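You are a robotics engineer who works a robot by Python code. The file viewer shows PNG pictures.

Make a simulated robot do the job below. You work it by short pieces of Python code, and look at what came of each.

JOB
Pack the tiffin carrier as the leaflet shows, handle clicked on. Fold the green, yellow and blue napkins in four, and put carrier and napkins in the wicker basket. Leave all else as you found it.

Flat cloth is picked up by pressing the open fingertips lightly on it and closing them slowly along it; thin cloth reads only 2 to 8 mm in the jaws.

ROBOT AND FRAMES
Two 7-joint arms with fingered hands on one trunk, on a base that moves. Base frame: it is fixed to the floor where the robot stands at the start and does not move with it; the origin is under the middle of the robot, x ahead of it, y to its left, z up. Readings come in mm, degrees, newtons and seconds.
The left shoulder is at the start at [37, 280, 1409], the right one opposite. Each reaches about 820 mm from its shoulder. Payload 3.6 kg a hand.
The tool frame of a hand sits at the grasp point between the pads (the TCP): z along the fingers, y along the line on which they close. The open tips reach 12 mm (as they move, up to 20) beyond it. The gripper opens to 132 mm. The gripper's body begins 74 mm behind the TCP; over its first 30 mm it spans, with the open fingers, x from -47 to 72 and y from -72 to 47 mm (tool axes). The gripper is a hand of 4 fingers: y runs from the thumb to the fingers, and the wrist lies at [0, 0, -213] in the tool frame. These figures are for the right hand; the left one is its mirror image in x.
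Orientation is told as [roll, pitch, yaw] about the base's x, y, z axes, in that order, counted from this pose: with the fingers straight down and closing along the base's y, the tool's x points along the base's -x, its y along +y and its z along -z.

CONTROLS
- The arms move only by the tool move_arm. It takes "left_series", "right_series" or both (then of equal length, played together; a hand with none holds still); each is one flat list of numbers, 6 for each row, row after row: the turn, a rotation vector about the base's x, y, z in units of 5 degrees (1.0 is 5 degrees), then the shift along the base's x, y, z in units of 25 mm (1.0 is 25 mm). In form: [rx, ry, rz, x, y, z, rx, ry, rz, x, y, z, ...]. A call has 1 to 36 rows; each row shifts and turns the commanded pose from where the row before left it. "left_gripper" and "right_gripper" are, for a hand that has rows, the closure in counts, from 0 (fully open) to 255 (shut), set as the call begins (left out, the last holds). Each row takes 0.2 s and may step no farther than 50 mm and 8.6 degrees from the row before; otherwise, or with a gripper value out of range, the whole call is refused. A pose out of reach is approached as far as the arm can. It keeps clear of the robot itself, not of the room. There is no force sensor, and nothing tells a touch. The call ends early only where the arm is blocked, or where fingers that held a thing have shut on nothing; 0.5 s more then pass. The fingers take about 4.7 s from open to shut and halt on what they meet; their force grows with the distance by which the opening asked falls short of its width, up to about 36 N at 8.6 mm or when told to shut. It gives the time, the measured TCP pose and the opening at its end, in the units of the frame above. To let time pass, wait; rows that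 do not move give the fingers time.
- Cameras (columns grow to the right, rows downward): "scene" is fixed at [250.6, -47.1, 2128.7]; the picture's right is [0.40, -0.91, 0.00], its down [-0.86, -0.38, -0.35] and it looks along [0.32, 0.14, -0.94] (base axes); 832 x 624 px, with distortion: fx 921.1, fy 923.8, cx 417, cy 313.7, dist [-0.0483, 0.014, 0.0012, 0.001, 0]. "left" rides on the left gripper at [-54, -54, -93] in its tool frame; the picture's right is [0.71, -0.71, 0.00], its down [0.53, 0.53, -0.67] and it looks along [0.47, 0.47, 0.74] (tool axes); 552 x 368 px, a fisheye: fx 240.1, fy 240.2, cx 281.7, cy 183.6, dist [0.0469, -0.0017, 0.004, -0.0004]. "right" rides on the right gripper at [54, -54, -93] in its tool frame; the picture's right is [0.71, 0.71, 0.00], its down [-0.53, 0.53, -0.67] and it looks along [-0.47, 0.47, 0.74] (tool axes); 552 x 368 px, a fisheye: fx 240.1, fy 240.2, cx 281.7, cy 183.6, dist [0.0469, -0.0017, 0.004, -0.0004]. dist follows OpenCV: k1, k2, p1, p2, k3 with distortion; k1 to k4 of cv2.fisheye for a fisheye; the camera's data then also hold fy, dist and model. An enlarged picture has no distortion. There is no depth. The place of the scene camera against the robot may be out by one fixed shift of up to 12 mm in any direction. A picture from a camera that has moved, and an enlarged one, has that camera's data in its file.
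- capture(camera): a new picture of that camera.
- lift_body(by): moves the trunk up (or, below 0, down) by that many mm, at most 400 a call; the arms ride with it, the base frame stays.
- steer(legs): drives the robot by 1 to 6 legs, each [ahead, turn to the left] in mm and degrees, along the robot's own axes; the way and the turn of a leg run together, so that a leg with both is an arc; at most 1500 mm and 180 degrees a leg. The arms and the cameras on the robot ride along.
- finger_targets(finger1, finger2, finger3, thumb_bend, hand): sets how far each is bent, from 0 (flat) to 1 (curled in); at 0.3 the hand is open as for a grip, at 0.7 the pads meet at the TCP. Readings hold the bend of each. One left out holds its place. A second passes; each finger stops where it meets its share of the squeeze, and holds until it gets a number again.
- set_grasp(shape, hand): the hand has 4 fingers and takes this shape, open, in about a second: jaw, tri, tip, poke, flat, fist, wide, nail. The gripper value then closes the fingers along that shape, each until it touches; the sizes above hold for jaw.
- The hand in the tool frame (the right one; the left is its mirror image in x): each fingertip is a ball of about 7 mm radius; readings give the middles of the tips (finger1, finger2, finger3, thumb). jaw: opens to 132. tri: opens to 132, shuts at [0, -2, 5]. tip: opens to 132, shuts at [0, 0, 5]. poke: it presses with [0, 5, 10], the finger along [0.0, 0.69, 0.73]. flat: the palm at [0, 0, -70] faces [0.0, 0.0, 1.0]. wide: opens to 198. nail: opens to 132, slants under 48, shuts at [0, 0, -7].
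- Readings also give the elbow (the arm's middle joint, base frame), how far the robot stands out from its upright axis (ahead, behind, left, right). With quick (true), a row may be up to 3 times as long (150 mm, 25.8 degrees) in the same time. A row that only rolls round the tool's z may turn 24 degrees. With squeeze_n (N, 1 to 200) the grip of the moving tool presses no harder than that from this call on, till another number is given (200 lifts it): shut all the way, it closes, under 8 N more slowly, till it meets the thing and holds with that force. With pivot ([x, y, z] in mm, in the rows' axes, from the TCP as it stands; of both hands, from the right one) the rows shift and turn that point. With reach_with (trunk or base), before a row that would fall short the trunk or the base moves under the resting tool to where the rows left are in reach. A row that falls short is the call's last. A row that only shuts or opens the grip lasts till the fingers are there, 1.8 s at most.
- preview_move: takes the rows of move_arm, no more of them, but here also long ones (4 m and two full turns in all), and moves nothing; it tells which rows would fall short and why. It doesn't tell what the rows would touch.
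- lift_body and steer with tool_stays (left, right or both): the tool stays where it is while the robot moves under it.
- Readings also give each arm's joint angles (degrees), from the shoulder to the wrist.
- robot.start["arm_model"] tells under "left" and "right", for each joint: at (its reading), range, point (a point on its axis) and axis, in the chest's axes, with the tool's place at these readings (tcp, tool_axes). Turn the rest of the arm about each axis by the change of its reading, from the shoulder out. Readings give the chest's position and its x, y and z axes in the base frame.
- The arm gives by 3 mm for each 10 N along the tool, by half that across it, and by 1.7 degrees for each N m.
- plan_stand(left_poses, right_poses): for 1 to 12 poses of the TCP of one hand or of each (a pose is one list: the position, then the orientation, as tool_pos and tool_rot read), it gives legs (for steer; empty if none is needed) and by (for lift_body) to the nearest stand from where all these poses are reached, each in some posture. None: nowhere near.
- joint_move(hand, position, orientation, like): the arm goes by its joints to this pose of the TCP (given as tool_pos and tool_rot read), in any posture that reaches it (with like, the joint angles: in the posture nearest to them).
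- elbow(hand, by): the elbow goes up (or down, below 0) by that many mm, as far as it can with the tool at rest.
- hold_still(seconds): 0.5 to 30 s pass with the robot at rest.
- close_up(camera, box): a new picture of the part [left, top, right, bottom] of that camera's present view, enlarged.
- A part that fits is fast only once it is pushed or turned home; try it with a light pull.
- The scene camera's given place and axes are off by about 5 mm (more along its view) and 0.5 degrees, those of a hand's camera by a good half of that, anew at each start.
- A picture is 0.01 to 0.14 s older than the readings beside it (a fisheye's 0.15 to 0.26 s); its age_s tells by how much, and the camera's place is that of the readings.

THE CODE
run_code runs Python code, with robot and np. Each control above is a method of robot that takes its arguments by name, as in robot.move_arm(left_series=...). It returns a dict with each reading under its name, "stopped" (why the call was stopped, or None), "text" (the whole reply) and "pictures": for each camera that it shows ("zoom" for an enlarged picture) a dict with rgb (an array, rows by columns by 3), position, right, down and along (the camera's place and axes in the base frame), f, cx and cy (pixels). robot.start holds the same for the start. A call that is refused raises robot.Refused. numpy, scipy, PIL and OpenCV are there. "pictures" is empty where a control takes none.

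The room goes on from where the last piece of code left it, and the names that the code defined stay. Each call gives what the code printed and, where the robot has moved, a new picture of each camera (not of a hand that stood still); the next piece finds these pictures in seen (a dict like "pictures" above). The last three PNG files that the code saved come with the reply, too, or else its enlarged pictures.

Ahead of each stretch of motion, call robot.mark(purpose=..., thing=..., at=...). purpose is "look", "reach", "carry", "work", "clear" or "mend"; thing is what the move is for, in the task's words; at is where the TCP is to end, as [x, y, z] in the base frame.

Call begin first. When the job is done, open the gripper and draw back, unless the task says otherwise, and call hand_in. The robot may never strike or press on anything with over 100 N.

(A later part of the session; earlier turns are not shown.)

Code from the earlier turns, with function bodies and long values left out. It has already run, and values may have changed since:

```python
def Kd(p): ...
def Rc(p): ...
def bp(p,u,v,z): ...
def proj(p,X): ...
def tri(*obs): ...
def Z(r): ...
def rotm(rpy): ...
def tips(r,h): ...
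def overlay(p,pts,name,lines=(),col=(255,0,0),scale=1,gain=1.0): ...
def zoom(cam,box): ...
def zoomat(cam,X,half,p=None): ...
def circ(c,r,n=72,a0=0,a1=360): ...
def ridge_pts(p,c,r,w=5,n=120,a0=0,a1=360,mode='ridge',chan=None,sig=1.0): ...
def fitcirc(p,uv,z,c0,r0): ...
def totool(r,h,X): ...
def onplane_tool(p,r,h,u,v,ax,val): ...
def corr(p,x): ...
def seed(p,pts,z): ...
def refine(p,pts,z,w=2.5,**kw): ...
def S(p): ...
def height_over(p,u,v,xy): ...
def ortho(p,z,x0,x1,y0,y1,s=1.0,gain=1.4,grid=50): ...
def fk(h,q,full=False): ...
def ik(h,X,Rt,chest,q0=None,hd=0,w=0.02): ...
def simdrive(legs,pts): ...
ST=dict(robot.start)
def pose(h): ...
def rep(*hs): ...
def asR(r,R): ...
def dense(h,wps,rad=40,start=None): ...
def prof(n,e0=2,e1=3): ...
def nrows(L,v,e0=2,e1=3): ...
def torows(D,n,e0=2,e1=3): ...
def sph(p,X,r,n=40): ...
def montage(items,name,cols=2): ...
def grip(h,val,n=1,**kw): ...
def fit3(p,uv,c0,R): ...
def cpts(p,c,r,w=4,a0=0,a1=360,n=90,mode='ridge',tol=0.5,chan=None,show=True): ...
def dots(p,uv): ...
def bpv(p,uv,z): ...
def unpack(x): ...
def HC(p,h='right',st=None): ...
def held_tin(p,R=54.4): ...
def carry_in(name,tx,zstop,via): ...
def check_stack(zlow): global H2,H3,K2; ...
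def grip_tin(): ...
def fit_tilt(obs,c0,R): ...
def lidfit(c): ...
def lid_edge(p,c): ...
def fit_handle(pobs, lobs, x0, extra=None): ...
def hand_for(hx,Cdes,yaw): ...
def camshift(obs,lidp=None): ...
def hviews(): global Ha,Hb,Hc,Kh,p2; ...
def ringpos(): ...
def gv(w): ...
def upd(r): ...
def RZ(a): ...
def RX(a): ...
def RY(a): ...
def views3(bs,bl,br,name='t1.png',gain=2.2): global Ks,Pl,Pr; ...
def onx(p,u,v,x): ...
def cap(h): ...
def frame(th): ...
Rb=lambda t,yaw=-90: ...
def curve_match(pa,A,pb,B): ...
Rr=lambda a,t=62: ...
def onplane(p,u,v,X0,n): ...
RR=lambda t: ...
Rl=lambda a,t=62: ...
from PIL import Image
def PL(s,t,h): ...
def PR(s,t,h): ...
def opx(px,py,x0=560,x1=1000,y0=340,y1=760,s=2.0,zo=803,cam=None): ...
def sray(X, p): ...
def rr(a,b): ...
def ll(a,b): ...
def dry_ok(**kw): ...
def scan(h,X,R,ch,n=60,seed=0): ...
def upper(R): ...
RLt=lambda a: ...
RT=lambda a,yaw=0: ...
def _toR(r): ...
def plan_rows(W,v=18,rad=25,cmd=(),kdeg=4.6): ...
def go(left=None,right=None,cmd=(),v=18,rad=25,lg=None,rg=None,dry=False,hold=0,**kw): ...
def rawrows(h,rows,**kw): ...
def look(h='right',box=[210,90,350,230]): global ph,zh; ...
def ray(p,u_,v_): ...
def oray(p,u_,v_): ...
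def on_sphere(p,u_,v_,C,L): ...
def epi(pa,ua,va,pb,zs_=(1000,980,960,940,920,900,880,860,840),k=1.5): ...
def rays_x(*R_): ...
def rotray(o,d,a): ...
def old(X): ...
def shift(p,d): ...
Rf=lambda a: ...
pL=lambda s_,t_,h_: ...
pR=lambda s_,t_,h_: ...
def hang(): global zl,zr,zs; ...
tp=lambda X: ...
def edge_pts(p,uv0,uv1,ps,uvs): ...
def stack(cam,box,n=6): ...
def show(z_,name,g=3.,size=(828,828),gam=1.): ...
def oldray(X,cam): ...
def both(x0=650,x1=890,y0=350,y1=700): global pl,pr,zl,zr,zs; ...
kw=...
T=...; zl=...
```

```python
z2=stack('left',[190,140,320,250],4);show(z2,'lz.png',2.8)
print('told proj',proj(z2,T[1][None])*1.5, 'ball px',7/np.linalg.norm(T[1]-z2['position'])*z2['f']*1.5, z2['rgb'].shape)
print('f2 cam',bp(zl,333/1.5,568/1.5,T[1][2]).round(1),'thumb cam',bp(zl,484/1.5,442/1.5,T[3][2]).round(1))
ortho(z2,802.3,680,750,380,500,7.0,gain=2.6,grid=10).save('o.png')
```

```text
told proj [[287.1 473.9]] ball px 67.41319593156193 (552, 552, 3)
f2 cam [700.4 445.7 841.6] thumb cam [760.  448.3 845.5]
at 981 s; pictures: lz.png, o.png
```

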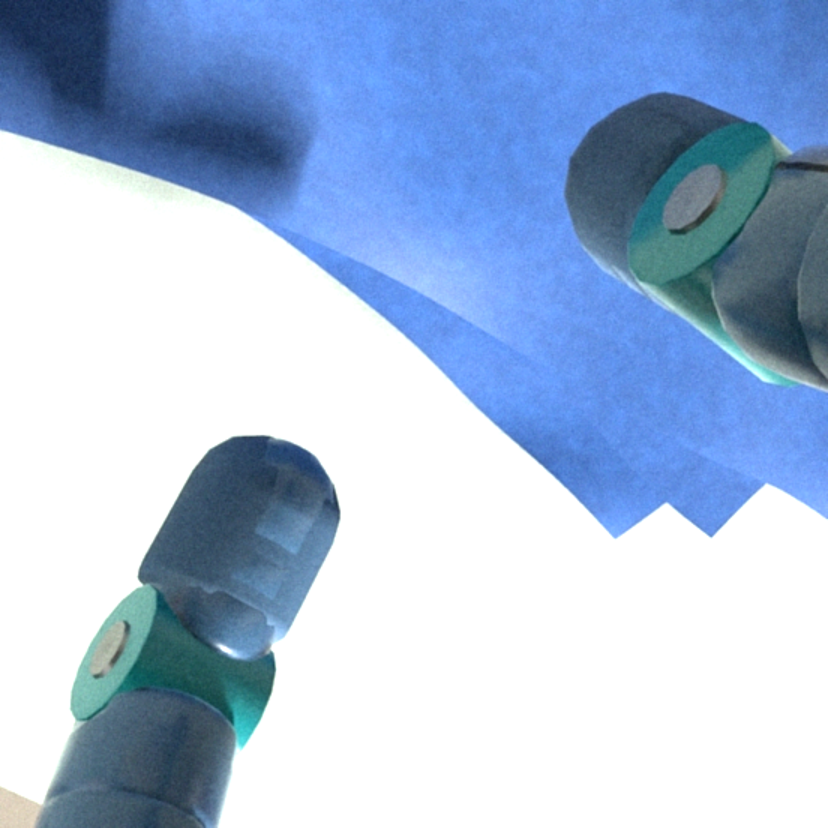

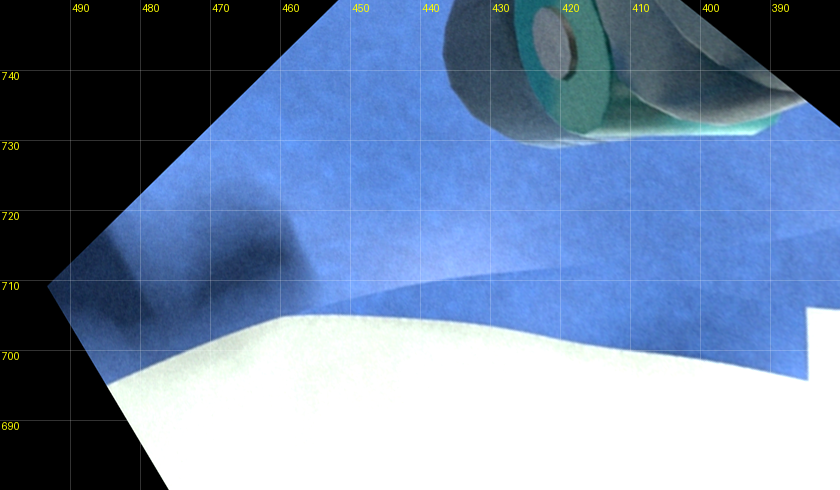

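```python
print(bp(z2,268/1.5,506/1.5,T[1][2]).round(1))
kw=dict(left=[((755.5,443,830),RT(-2.5,90)),((755.5,443,813),RT(-2.5,90))],v=8,rad=3)
if dry_ok(**kw):
    robot.mark(purpose='reach',thing='blue napkin',at=[755.5,443,813])
    go(**kw);rep('left');T=tips(ST,'left');print(T.round(1))
    z2=stack('left',[170,110,330,270],4);show(z2,'lz.png',2.8)
    print('told proj',proj(z2,T[1][None])*1.5, 'ball px',7/np.linalg.norm(T[1]-z2['position'])*z2['f']*1.5)
    zs=zoom('scene',[190,180,300,270]);show(zs,'sz.png',1.8)
```

```text
[703.1 446.3 841.6]
every row is in reach
left fingertips at the last pose, as now bent (base frame): [[756.0, 539.0, 822.0], [712.0, 443.0, 805.0], [756.0, 348.0, 821.0], [765.0, 443.0, 808.0]] 7

left [756.0, 442.9, 816.8] [-2.1, 0.3, 89.9] w 82.6 fingers q [105.7, 2.8, -105.3, 62.0, -66.7, 62.8, 72.9] elb [642.1, 686.9, 1147.2]
t 983.2 base [304.6, 533.3, -0.1] chest [314.0, 533.2, 1098.9]
[[755.7 539.1 825. ]
 [711.2 443.2 810.5]
 [755.7 347.8 825.4]
 [763.3 442.9 811.4]]
told proj [[340.5 494.5]] ball px 52.716302739388425
at 983 s; pictures: scene, left, lz.png, sz.png
```

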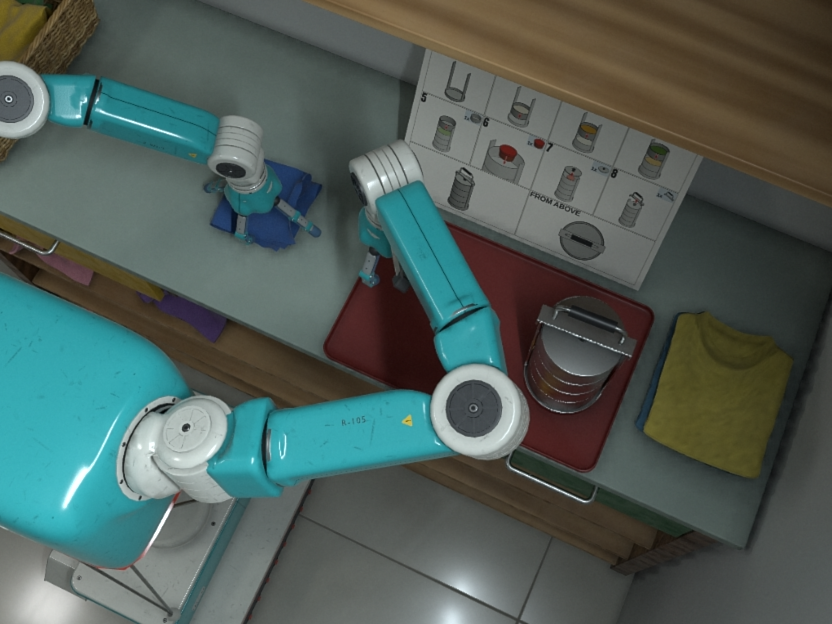

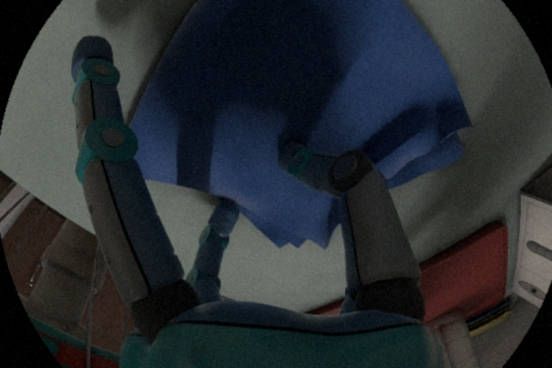

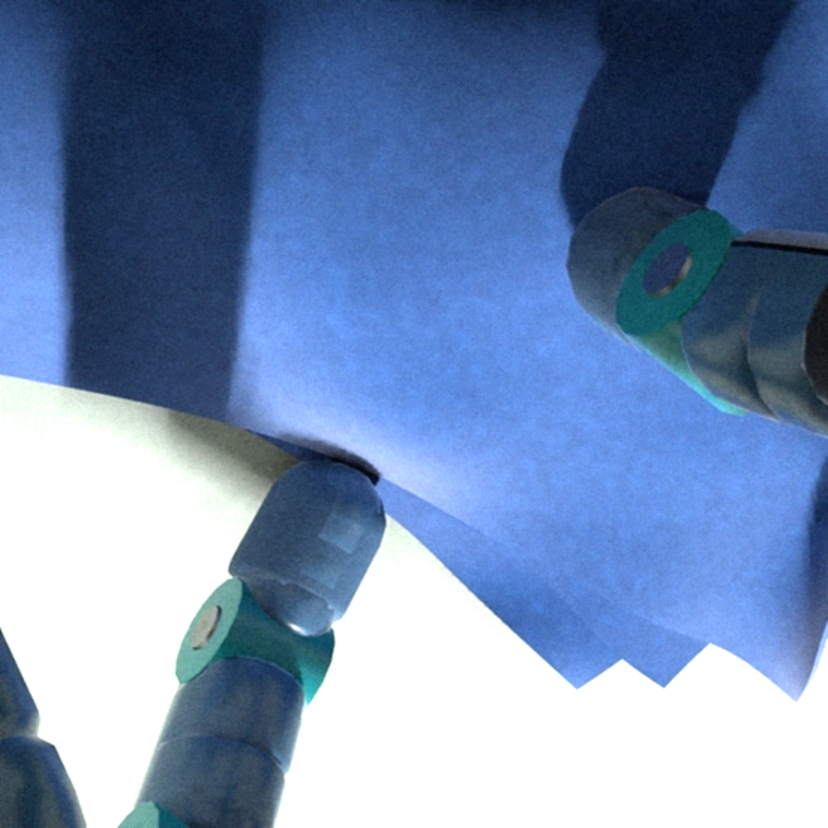

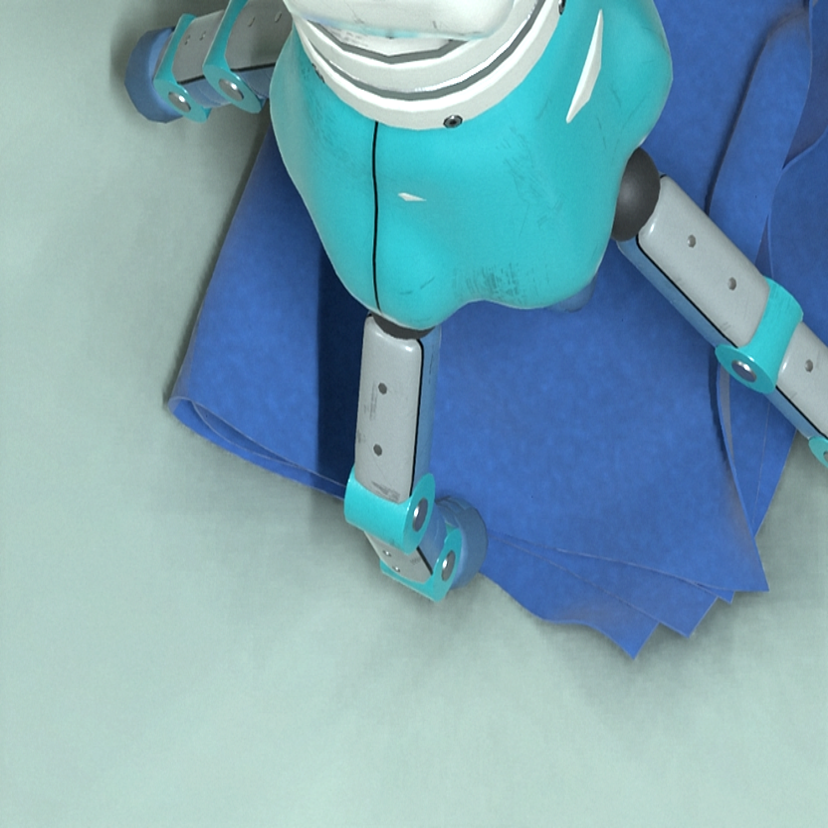

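```python
robot.mark(purpose='reach',thing='blue napkin',at=[755.5,443,813])
go(left=[((755.5,443,813),RT(-4,90))],cmd=('left',),v=8)
print(tips(ST,'left')[[1,3]].round(1),ST['left_tool_pos'])
upd(robot.finger_targets(finger2=0.55,hand='left'));print(tips(ST,'left')[[1,3]].round(1),ST['left_tool_pos'])
za=stack('left',[170,100,340,270],2);show(za,'lz1.png',2.8)
upd(robot.finger_targets(finger2=0.63,hand='left'));print(tips(ST,'left')[[1,3]].round(1),ST['left_tool_pos'])
z2=stack('left',[170,100,340,270],2);show(z2,'lz.png',2.8)
zs=zoom('scene',[190,180,300,270]);show(zs,'sz.png',1.8)
```

```text
[[710.4 442.1 810.7]
 [762.6 442.7 811.6]] [755.2, 442.7, 816.9]
[[713.8 443.2 810.6]
 [760.5 442.5 812. ]] [753.1, 442.6, 817.4]
[[724.3 442.3 810.5]
 [760.6 442.3 812.8]] [753.2, 442.3, 818.2]
at 987 s; pictures: scene, lz1.png, lz.png, sz.png
```

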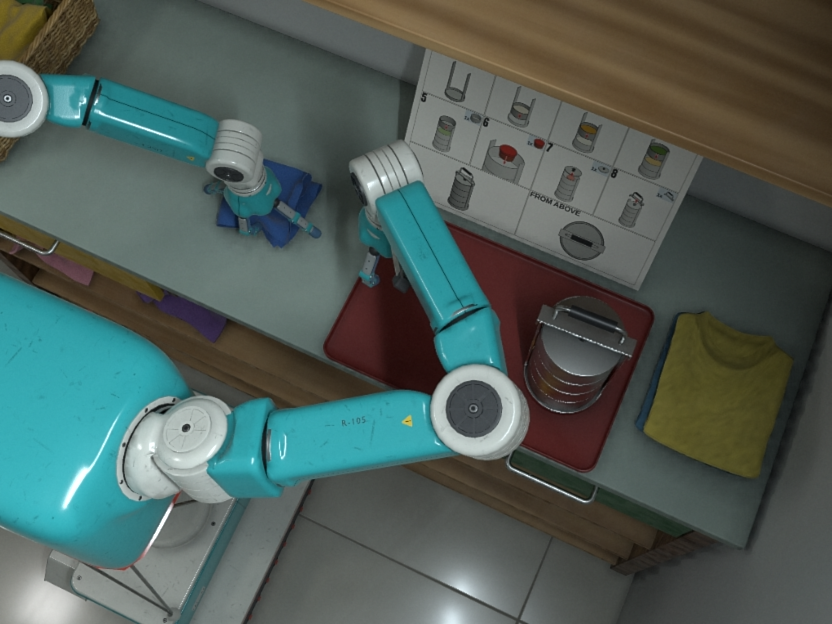

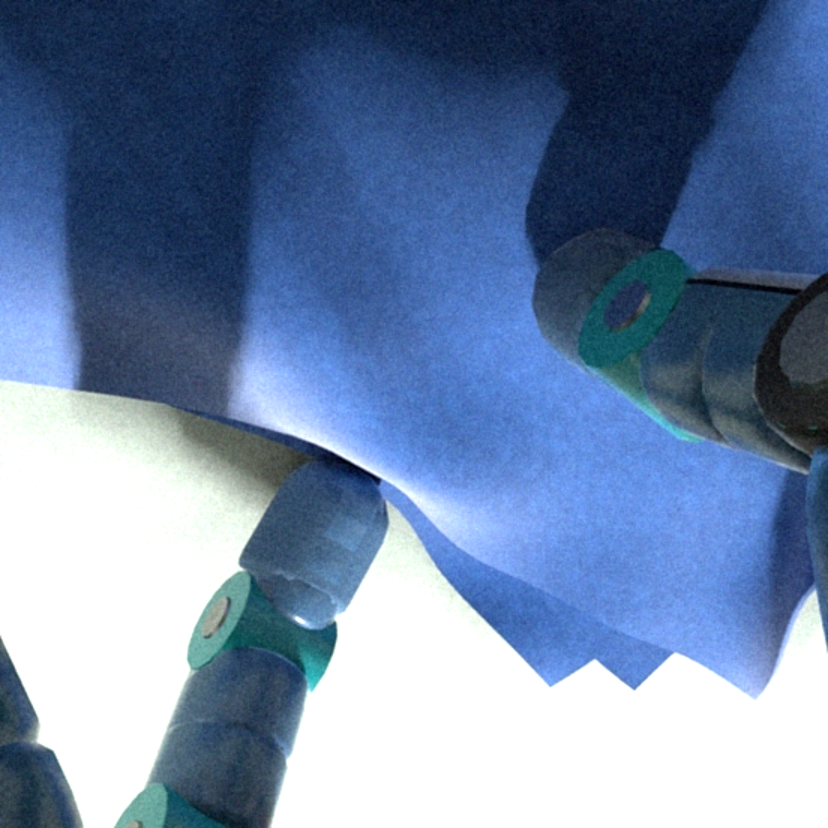

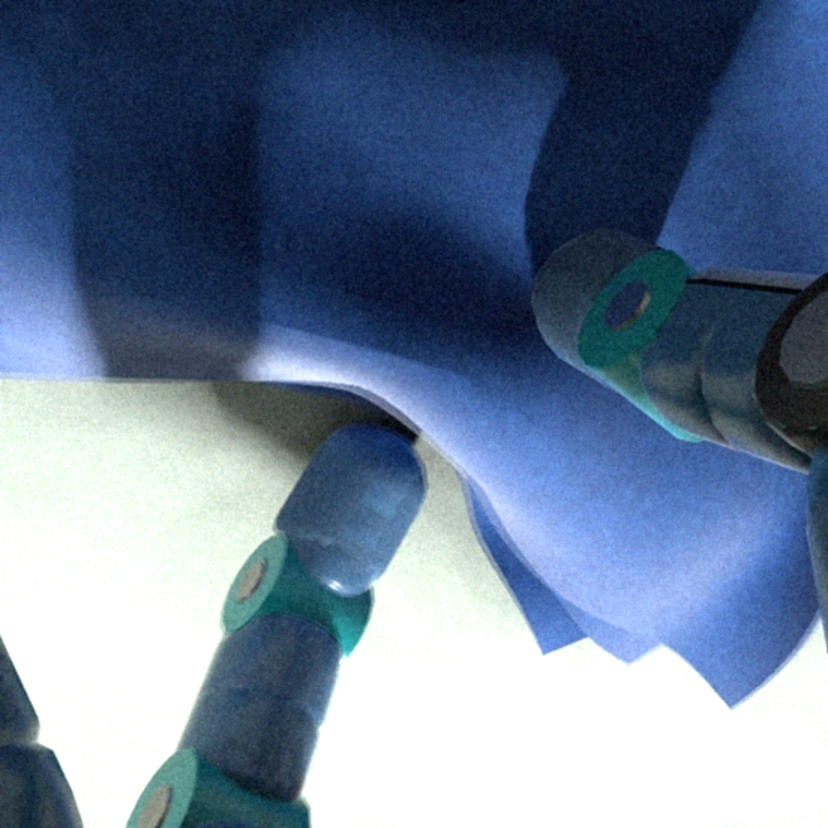

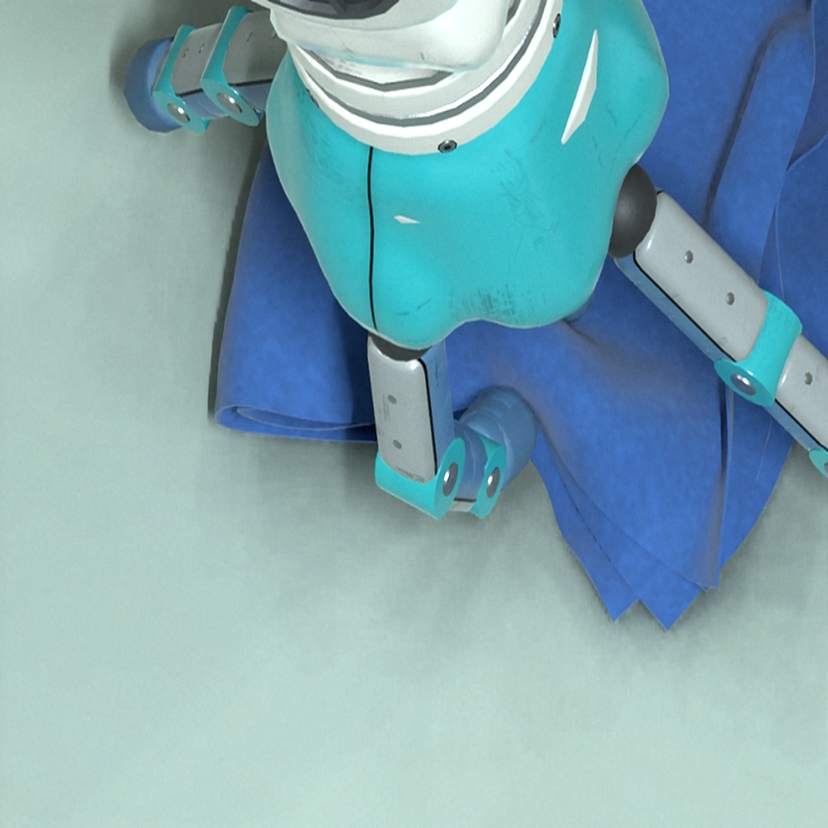

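```python
upd(robot.finger_targets(finger2=0.665,hand='left'));print(tips(ST,'left')[[1,3]].round(1),ST['left_tool_pos'],ST['left_tool_rot'],ST['left_bend'])
za=stack('left',[170,100,340,270],2);show(za,'lz1.png',2.8)
upd(robot.finger_targets(finger2=0.695,hand='left'));print(tips(ST,'left')[[1,3]].round(1),ST['left_tool_pos'],ST['left_tool_rot'],ST['left_bend'])
z2=stack('left',[170,100,340,270],2);show(z2,'lz.png',2.8)
zs=zoom('scene',[190,180,300,270]);show(zs,'sz.png',1.8)
```

```text
[[739.4 442.1 809.9]
 [761.3 441.7 811.9]] [753.9, 441.8, 817.1] [-3.6, 0.3, 89.8] [0.05, 0.65, 0.06, 0.69]
[[742.2 441.6 810.4]
 [762.9 441.7 812.4]] [753.5, 441.8, 817.4] [-3.6, 0.3, 89.8] [0.05, 0.67, 0.06, 0.69]
at 989 s; pictures: scene, lz1.png, lz.png, sz.png
```

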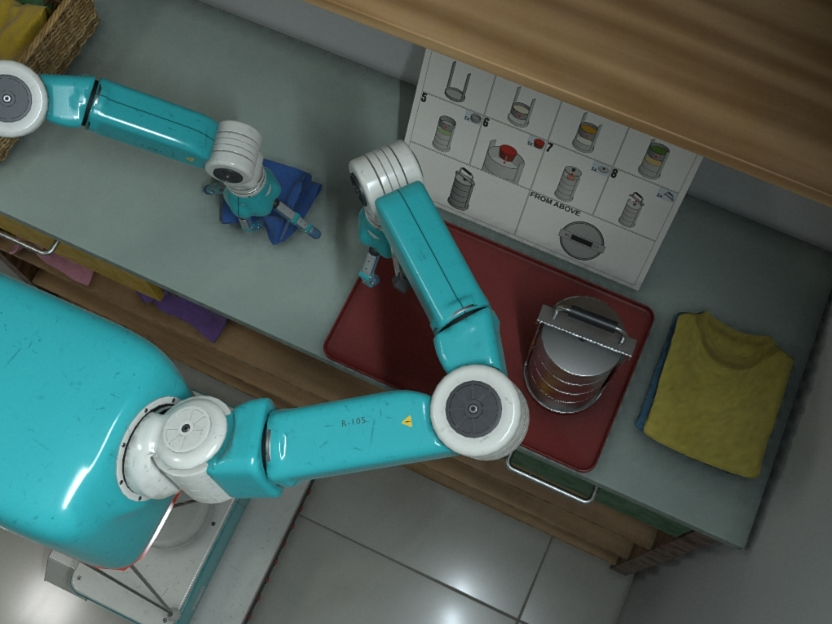

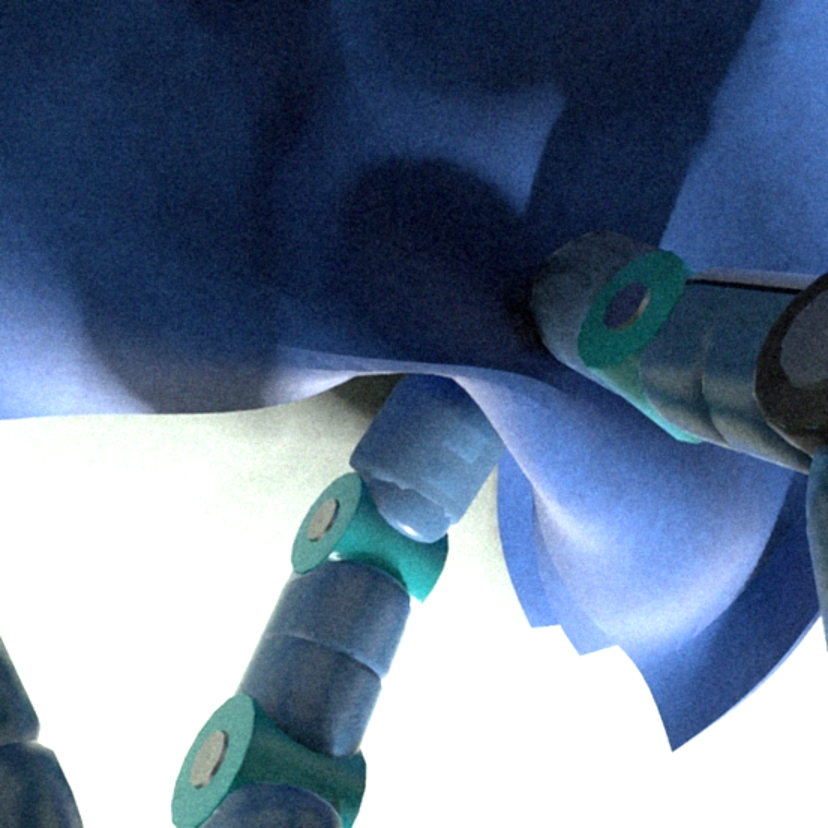

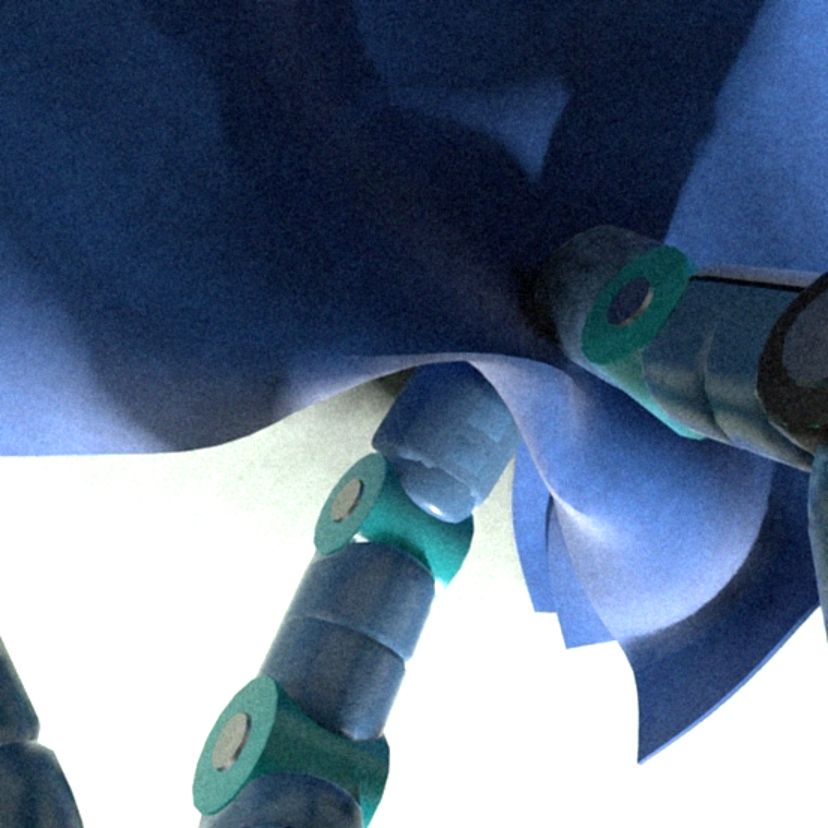

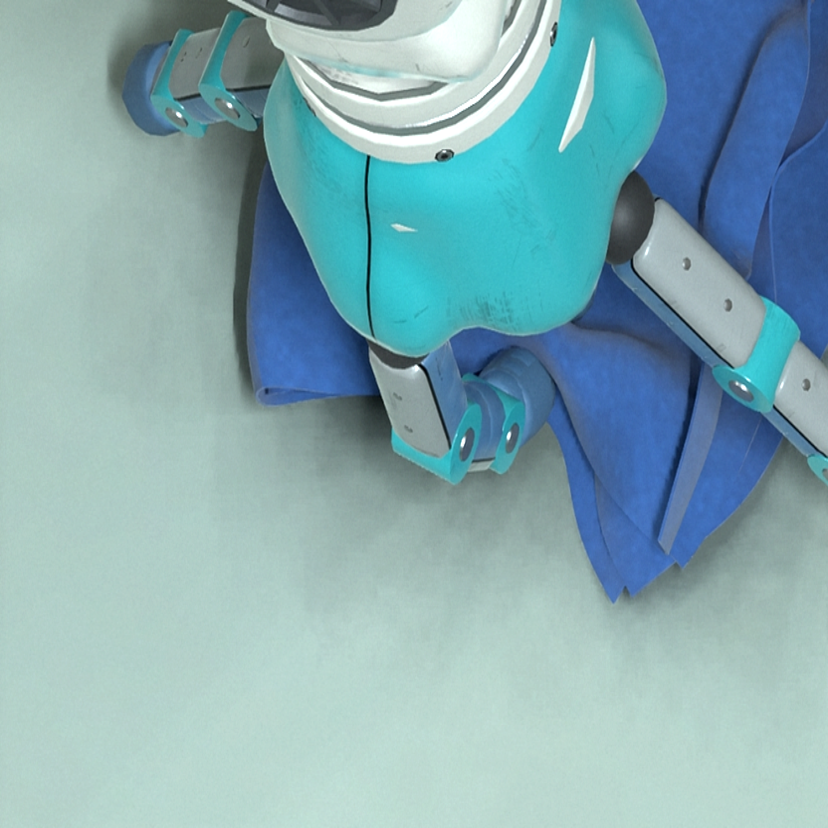

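```python
upd(robot.finger_targets(finger2=0.735,thumb_bend=0.735,hand='left'));T=tips(ST,'left');print(T[[1,3]].round(1),np.linalg.norm(T[1]-T[3])-14)
kw=dict(left=[((757,442,832),RT(-3,90)),((772,444,885),RT(0,90))],cmd=('left',),v=10,rad=10)
if dry_ok(**kw):
    robot.mark(purpose='carry',thing='blue napkin',at=[772,444,885])
    go(**kw);rep('left');T=tips(ST,'left');print(T[[1,3]].round(1),np.linalg.norm(T[1]-T[3])-14)
    z2=stack('left',[130,0,450,320],2);show(z2,'lz.png',2.8)
    zr=stack('right',[300,130,440,270],3);show(zr,'rz.png',2.6)
    zs=zoom('scene',[180,130,340,270]);show(zs,'sz.png',1.8)
```

```text
[[742.6 441.7 810.1]
 [761.  442.  812.6]] 4.555322686496179
every row is in reach
left fingertips at the last pose, as now bent (base frame): [[773.0, 540.0, 894.0], [762.0, 444.0, 879.0], [773.0, 349.0, 894.0], [780.0, 444.0, 880.0]] 10

left [772.6, 444.2, 884.8] [0.0, 0.2, 89.8] w 82.1 fingers q [109.9, 5.4, -100.2, 57.7, -61.8, 71.7, 67.0] elb [640.0, 691.0, 1175.9]
t 992.4 base [304.6, 533.3, -0.1] chest [314.7, 532.9, 1098.8]
[[762.4 444.5 879.5]
 [778.6 444.9 879.3]] 2.206171663906378
at 992 s; pictures: scene, left, lz.png, rz.png, sz.png
```

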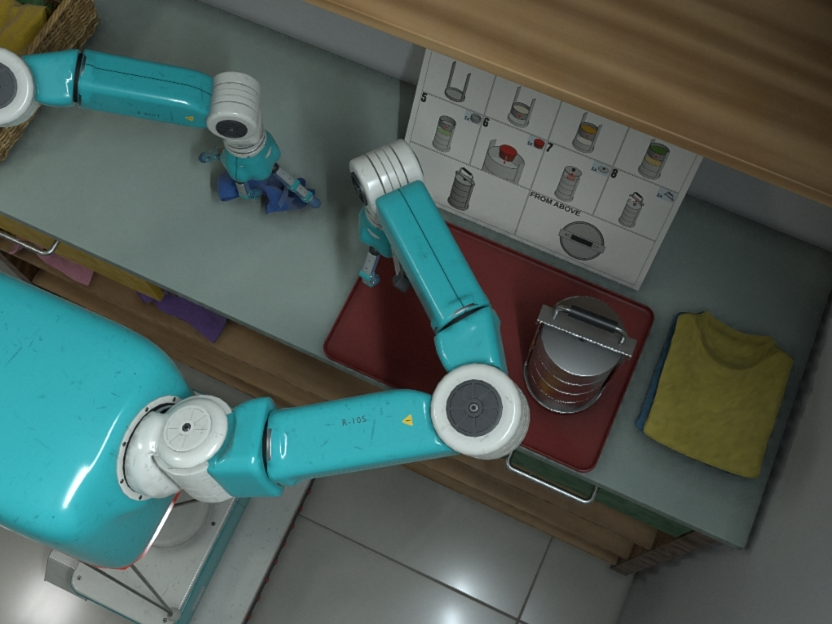

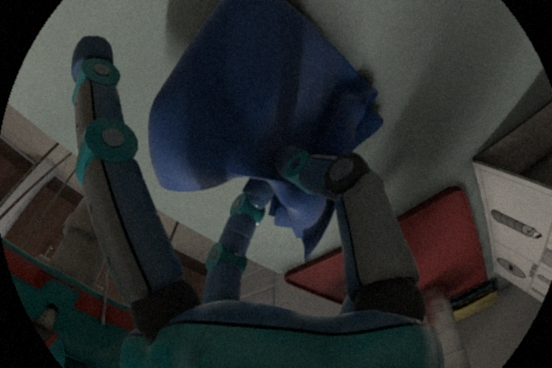

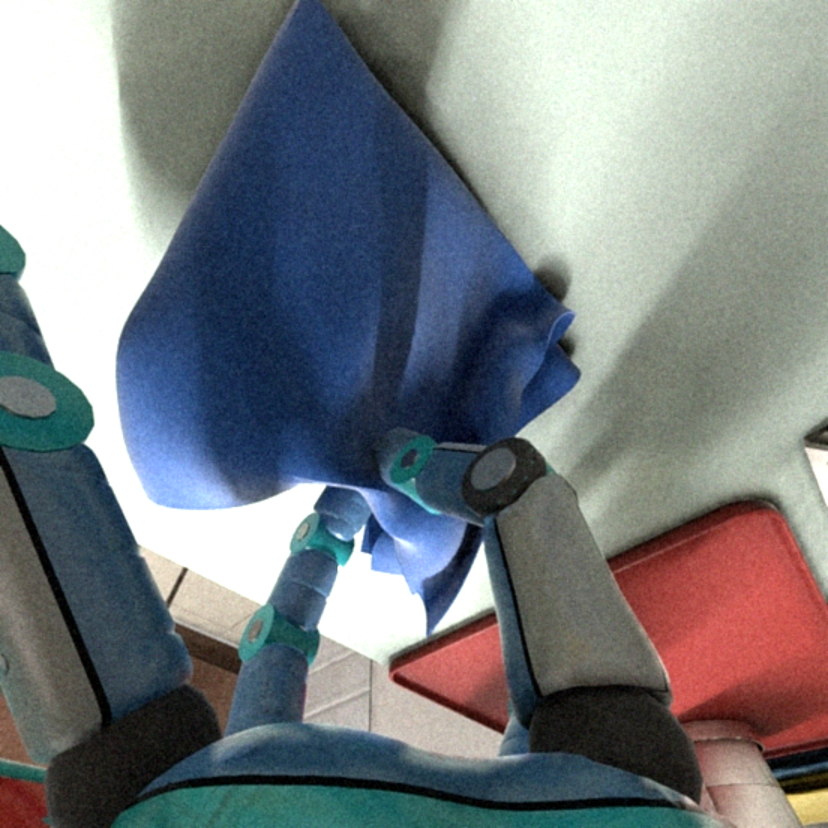

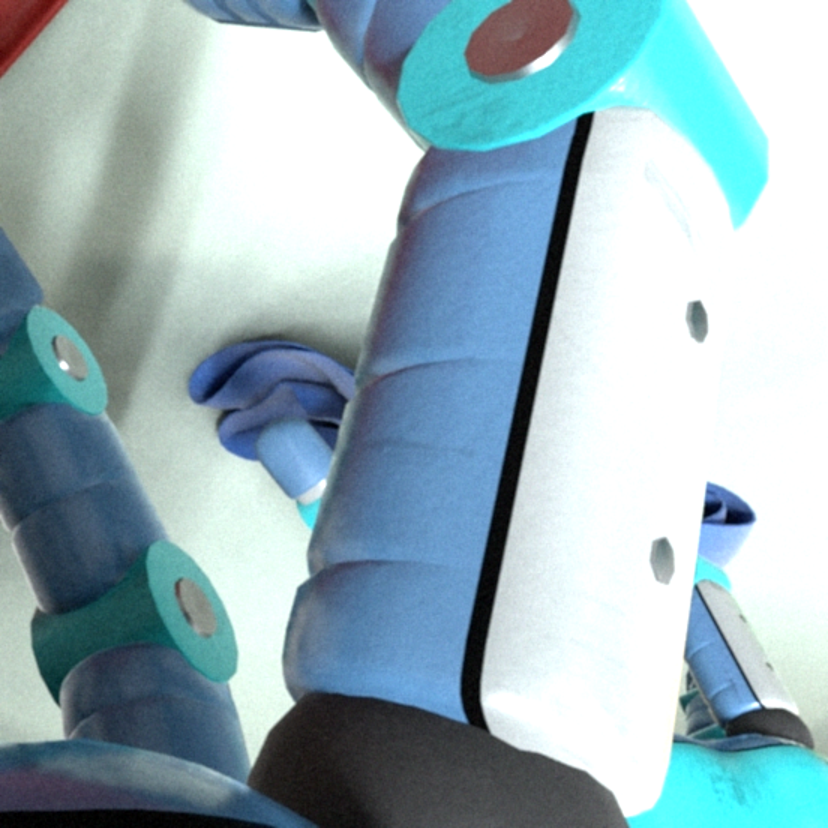

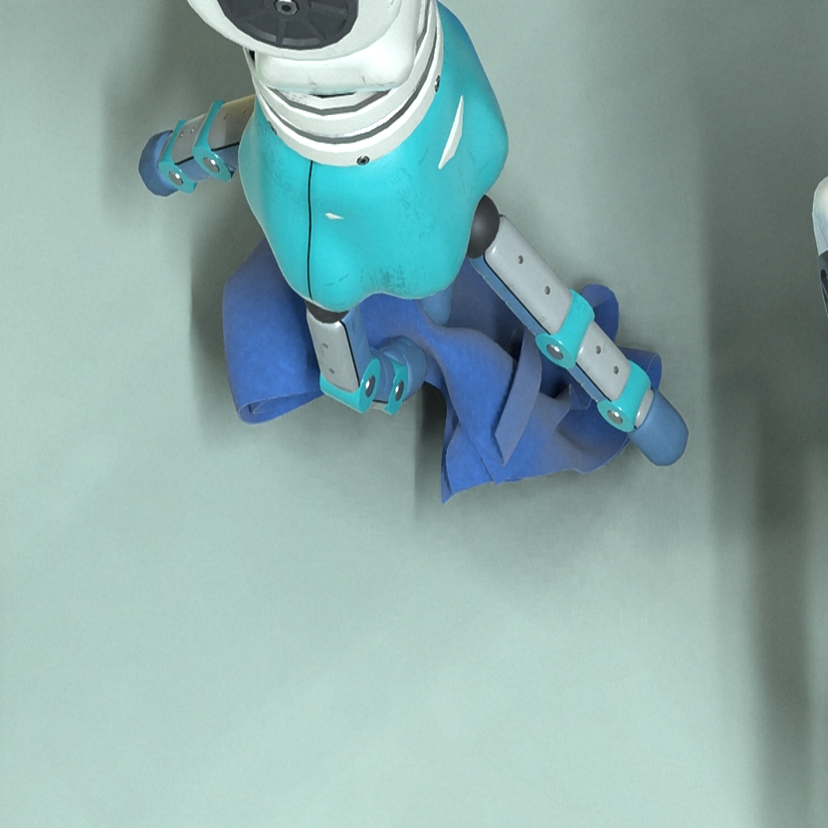

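```python
kw=dict(left=[((785,452,945),Rb(2,88)),((790,560,1035),Rb(8,55)),((795,760,1072),Rb(15,-5)),((805,930,1072),Rb(20,-55)),((835,1000,1055),Rb(22,-78))],v=22,rad=60)
if dry_ok(**kw):
    robot.mark(purpose='carry',thing='blue napkin',at=[835,1000,1055])
    go(**kw);rep('left');T=tips(ST,'left');print(T[[1,3]].round(1),np.linalg.norm(T[1]-T[3])-14)
    pl=cap('left');Image.fromarray(np.clip(pl['rgb']*2.0,0,255).astype('uint8')).resize((1104,736)).save('h.png')
    z2=stack('left',[130,0,450,320],2);show(z2,'lz.png',2.8)
    zs=zoom('scene',[0,0,180,180]);show(zs,'sz.png',1.8)
```

```text
every row is in reach
left fingertips at the last pose, as now bent (base frame): [[850.0, 906.0, 1071.0], [846.0, 1002.0, 1053.0], [813.0, 1092.0, 1056.0], [832.0, 998.0, 1048.0]] 40

left [835.2, 1000.1, 1054.7] [21.8, -4.5, -78.8] w 82.1 fingers q [102.5, 90.1, -89.4, 91.0, -79.0, 73.2, -145.8] elb [476.2, 1077.0, 1223.8]
t 1001.4 base [304.6, 533.3, -0.1] chest [314.6, 533.0, 1096.9]
[[ 846.  1002.3 1053.1]
 [ 832.   998.2 1047.4]] 1.6262599492007883
at 1002 s; pictures: scene, left, h.png, lz.png, sz.png
```

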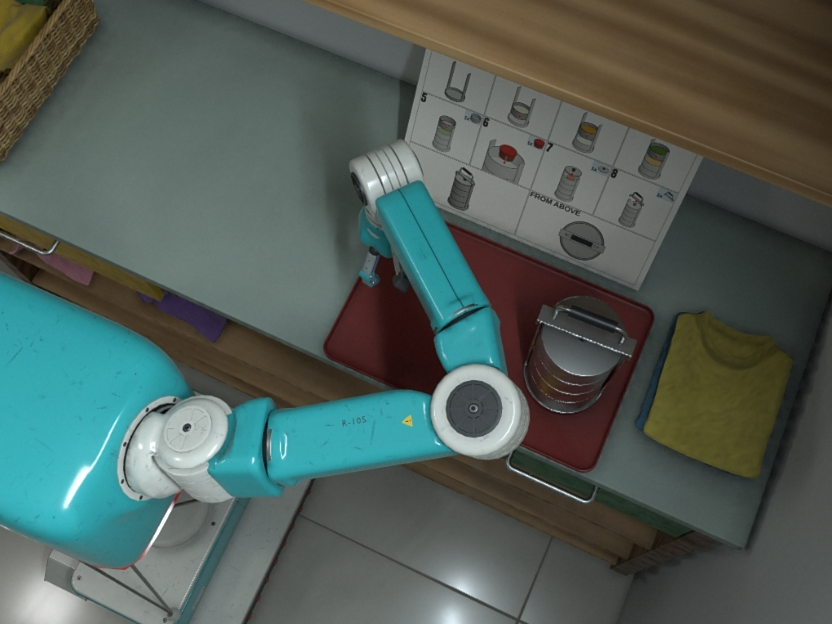

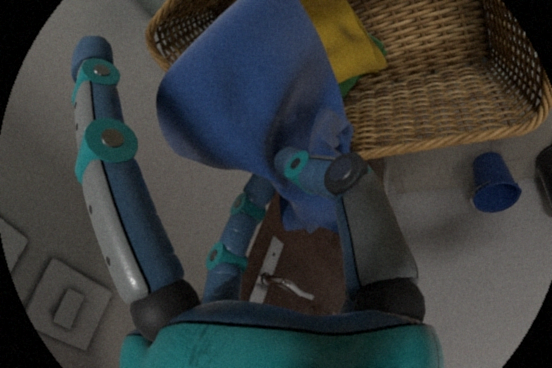

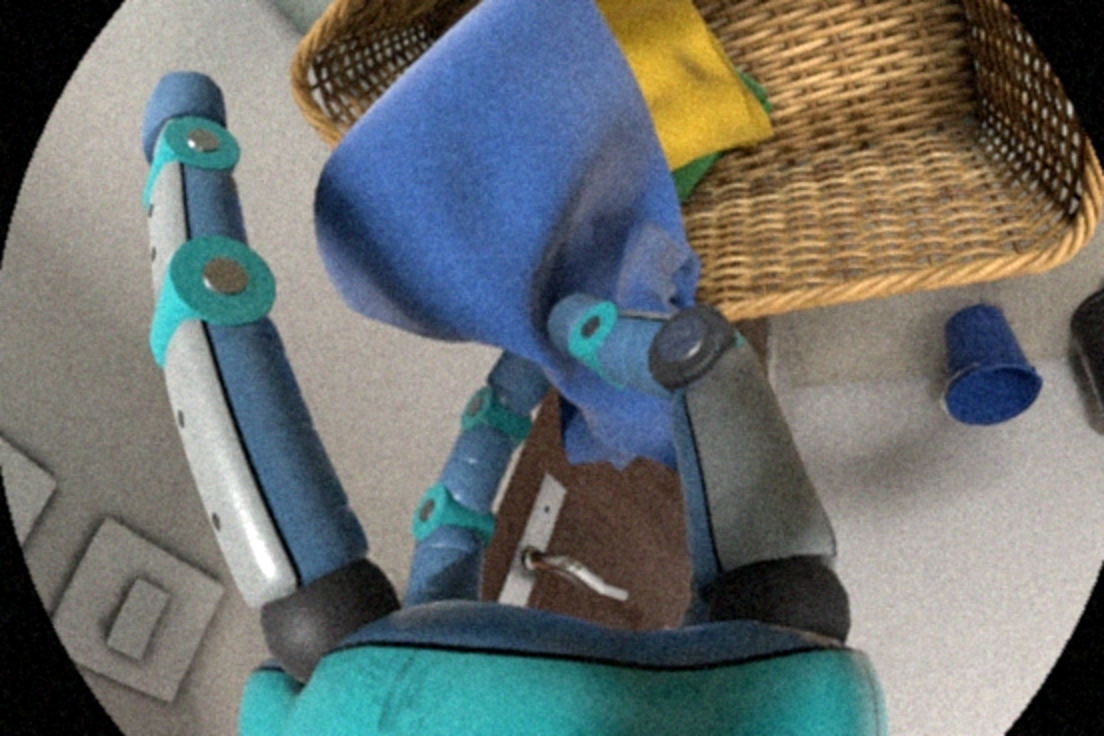

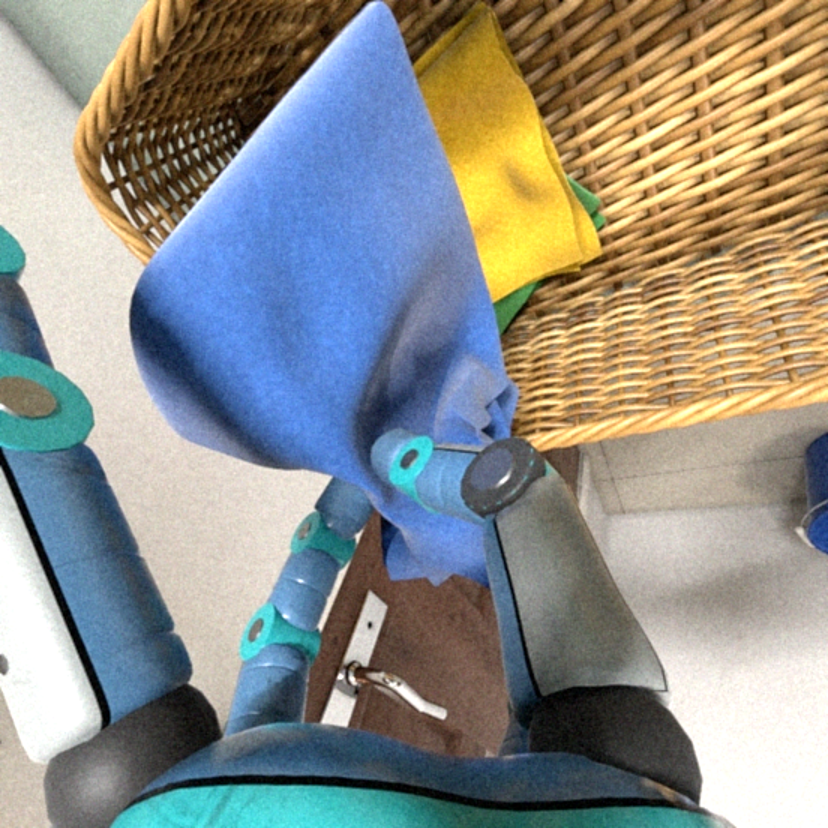

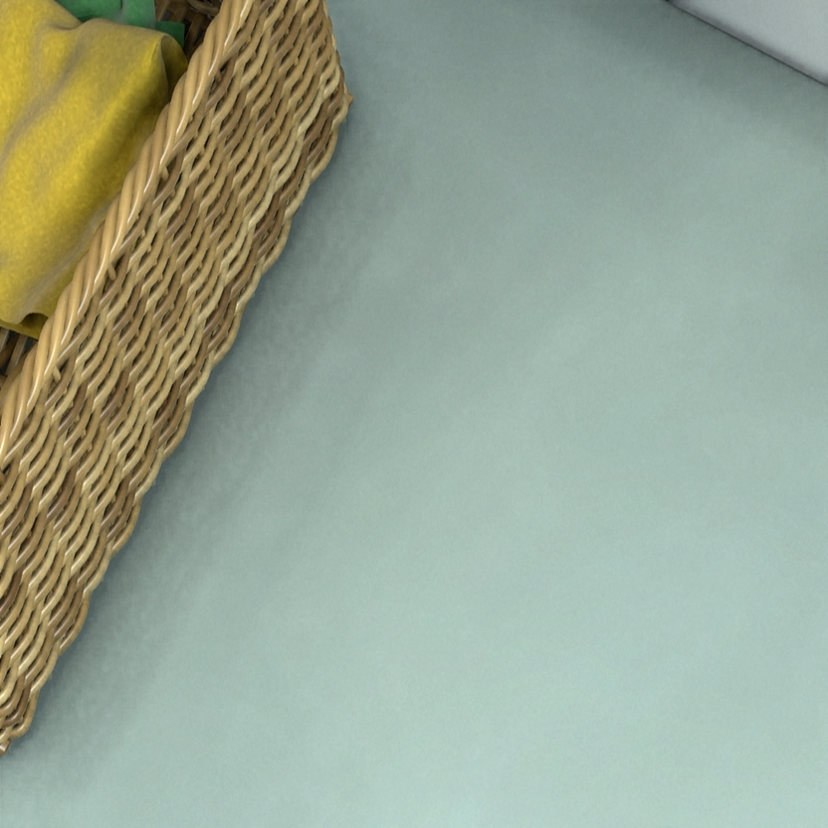

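```python
P=(T[1]+T[3])/2
def on_sphere(p,u,v,P,r):
    o=np.array(p['position']);d=bp(p,u,v,800)-o if bp(p,u,v,800)[2]<o[2] else None
    d/=np.linalg.norm(d);b=d@(o-P);c=(o-P)@(o-P)-r*r;D=b*b-c
    return [(o+d*(-b+s*np.sqrt(max(D,0)))).round(0) for s in (-1,1)]
print('fold corner',on_sphere(z2,378/1.5,3/1.5,P,124))
print('open lower corner',on_sphere(z2,510/1.5,395/1.5,P,110))
print('fold2 hem',on_sphere(z2,132/1.5,310/1.5,P,78))
for uv in [(480,5),(600,250),(520,270)]: print('yellow',bp(z2,uv[0]/1.5,uv[1]/1.5,828).round(0))
ortho(pl,828,640,1020,860,1130,2.5,gain=2.2,grid=50).save('o.png')
```

```text
fold corner [array([ 762.,  935., 1123.]), array([819., 918., 960.])]
open lower corner [array([ 767.,  945., 1112.]), array([ 836., 1056.,  955.])]
fold2 hem [array([ 818.,  935., 1087.]), array([ 879.,  933., 1045.])]
yellow [823. 931. 828.]
yellow [ 803. 1061.  828.]
yellow [ 849. 1052.  828.]
at 1002 s; pictures: o.png
```

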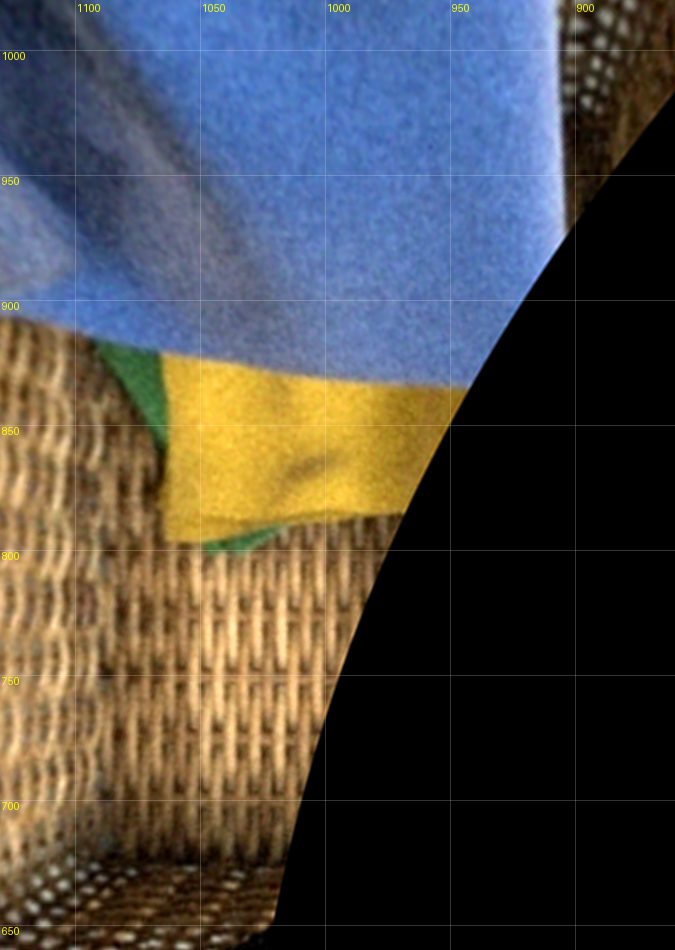

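```python
kw=dict(left=[((925,1004,1015),Rb(30,-82)),((958,1004,965),Rb(34,-82)),((958,1004,940),Rb(35,-82))],v=14,rad=25)
if dry_ok(**kw):
    robot.mark(purpose='carry',thing='blue napkin',at=[958,1004,940])
    upd(robot.finger_targets(finger3=0.2,hand='left'))
    go(**kw);rep('left');T=tips(ST,'left');print(T.round(1),np.linalg.norm(T[1]-T[3])-14)
    pl=cap('left');Image.fromarray(np.clip(pl['rgb']*2.0,0,255).astype('uint8')).resize((1104,736)).save('h.png')
    z2=stack('left',[200,0,520,320],2);show(z2,'lz.png',2.4)
    zs=zoom('scene',[0,0,110,110]);show(zs,'sz.png',1.8)
```

```text
every row is in reach
left fingertips at the last pose, as now bent (base frame): [[964.0, 908.0, 956.0], [969.0, 1005.0, 941.0], [942.0, 1097.0, 940.0], [956.0, 1003.0, 933.0]] 16

left [957.7, 1004.2, 940.4] [34.5, -4.7, -83.4] w 82.1 fingers q [87.2, 73.8, -91.7, 72.5, -85.5, 45.0, -152.3] elb [553.2, 1046.9, 1167.0]
t 1006.5 base [304.6, 533.3, -0.1] chest [314.8, 533.1, 1096.7]
[[ 963.8  909.   955.5]
 [ 968.7 1005.7  941.2]
 [ 946.2 1091.6  934.4]
 [ 956.  1002.7  932.6]] 1.62625994920087
at 1007 s; pictures: scene, left, h.png, lz.png, sz.png
```

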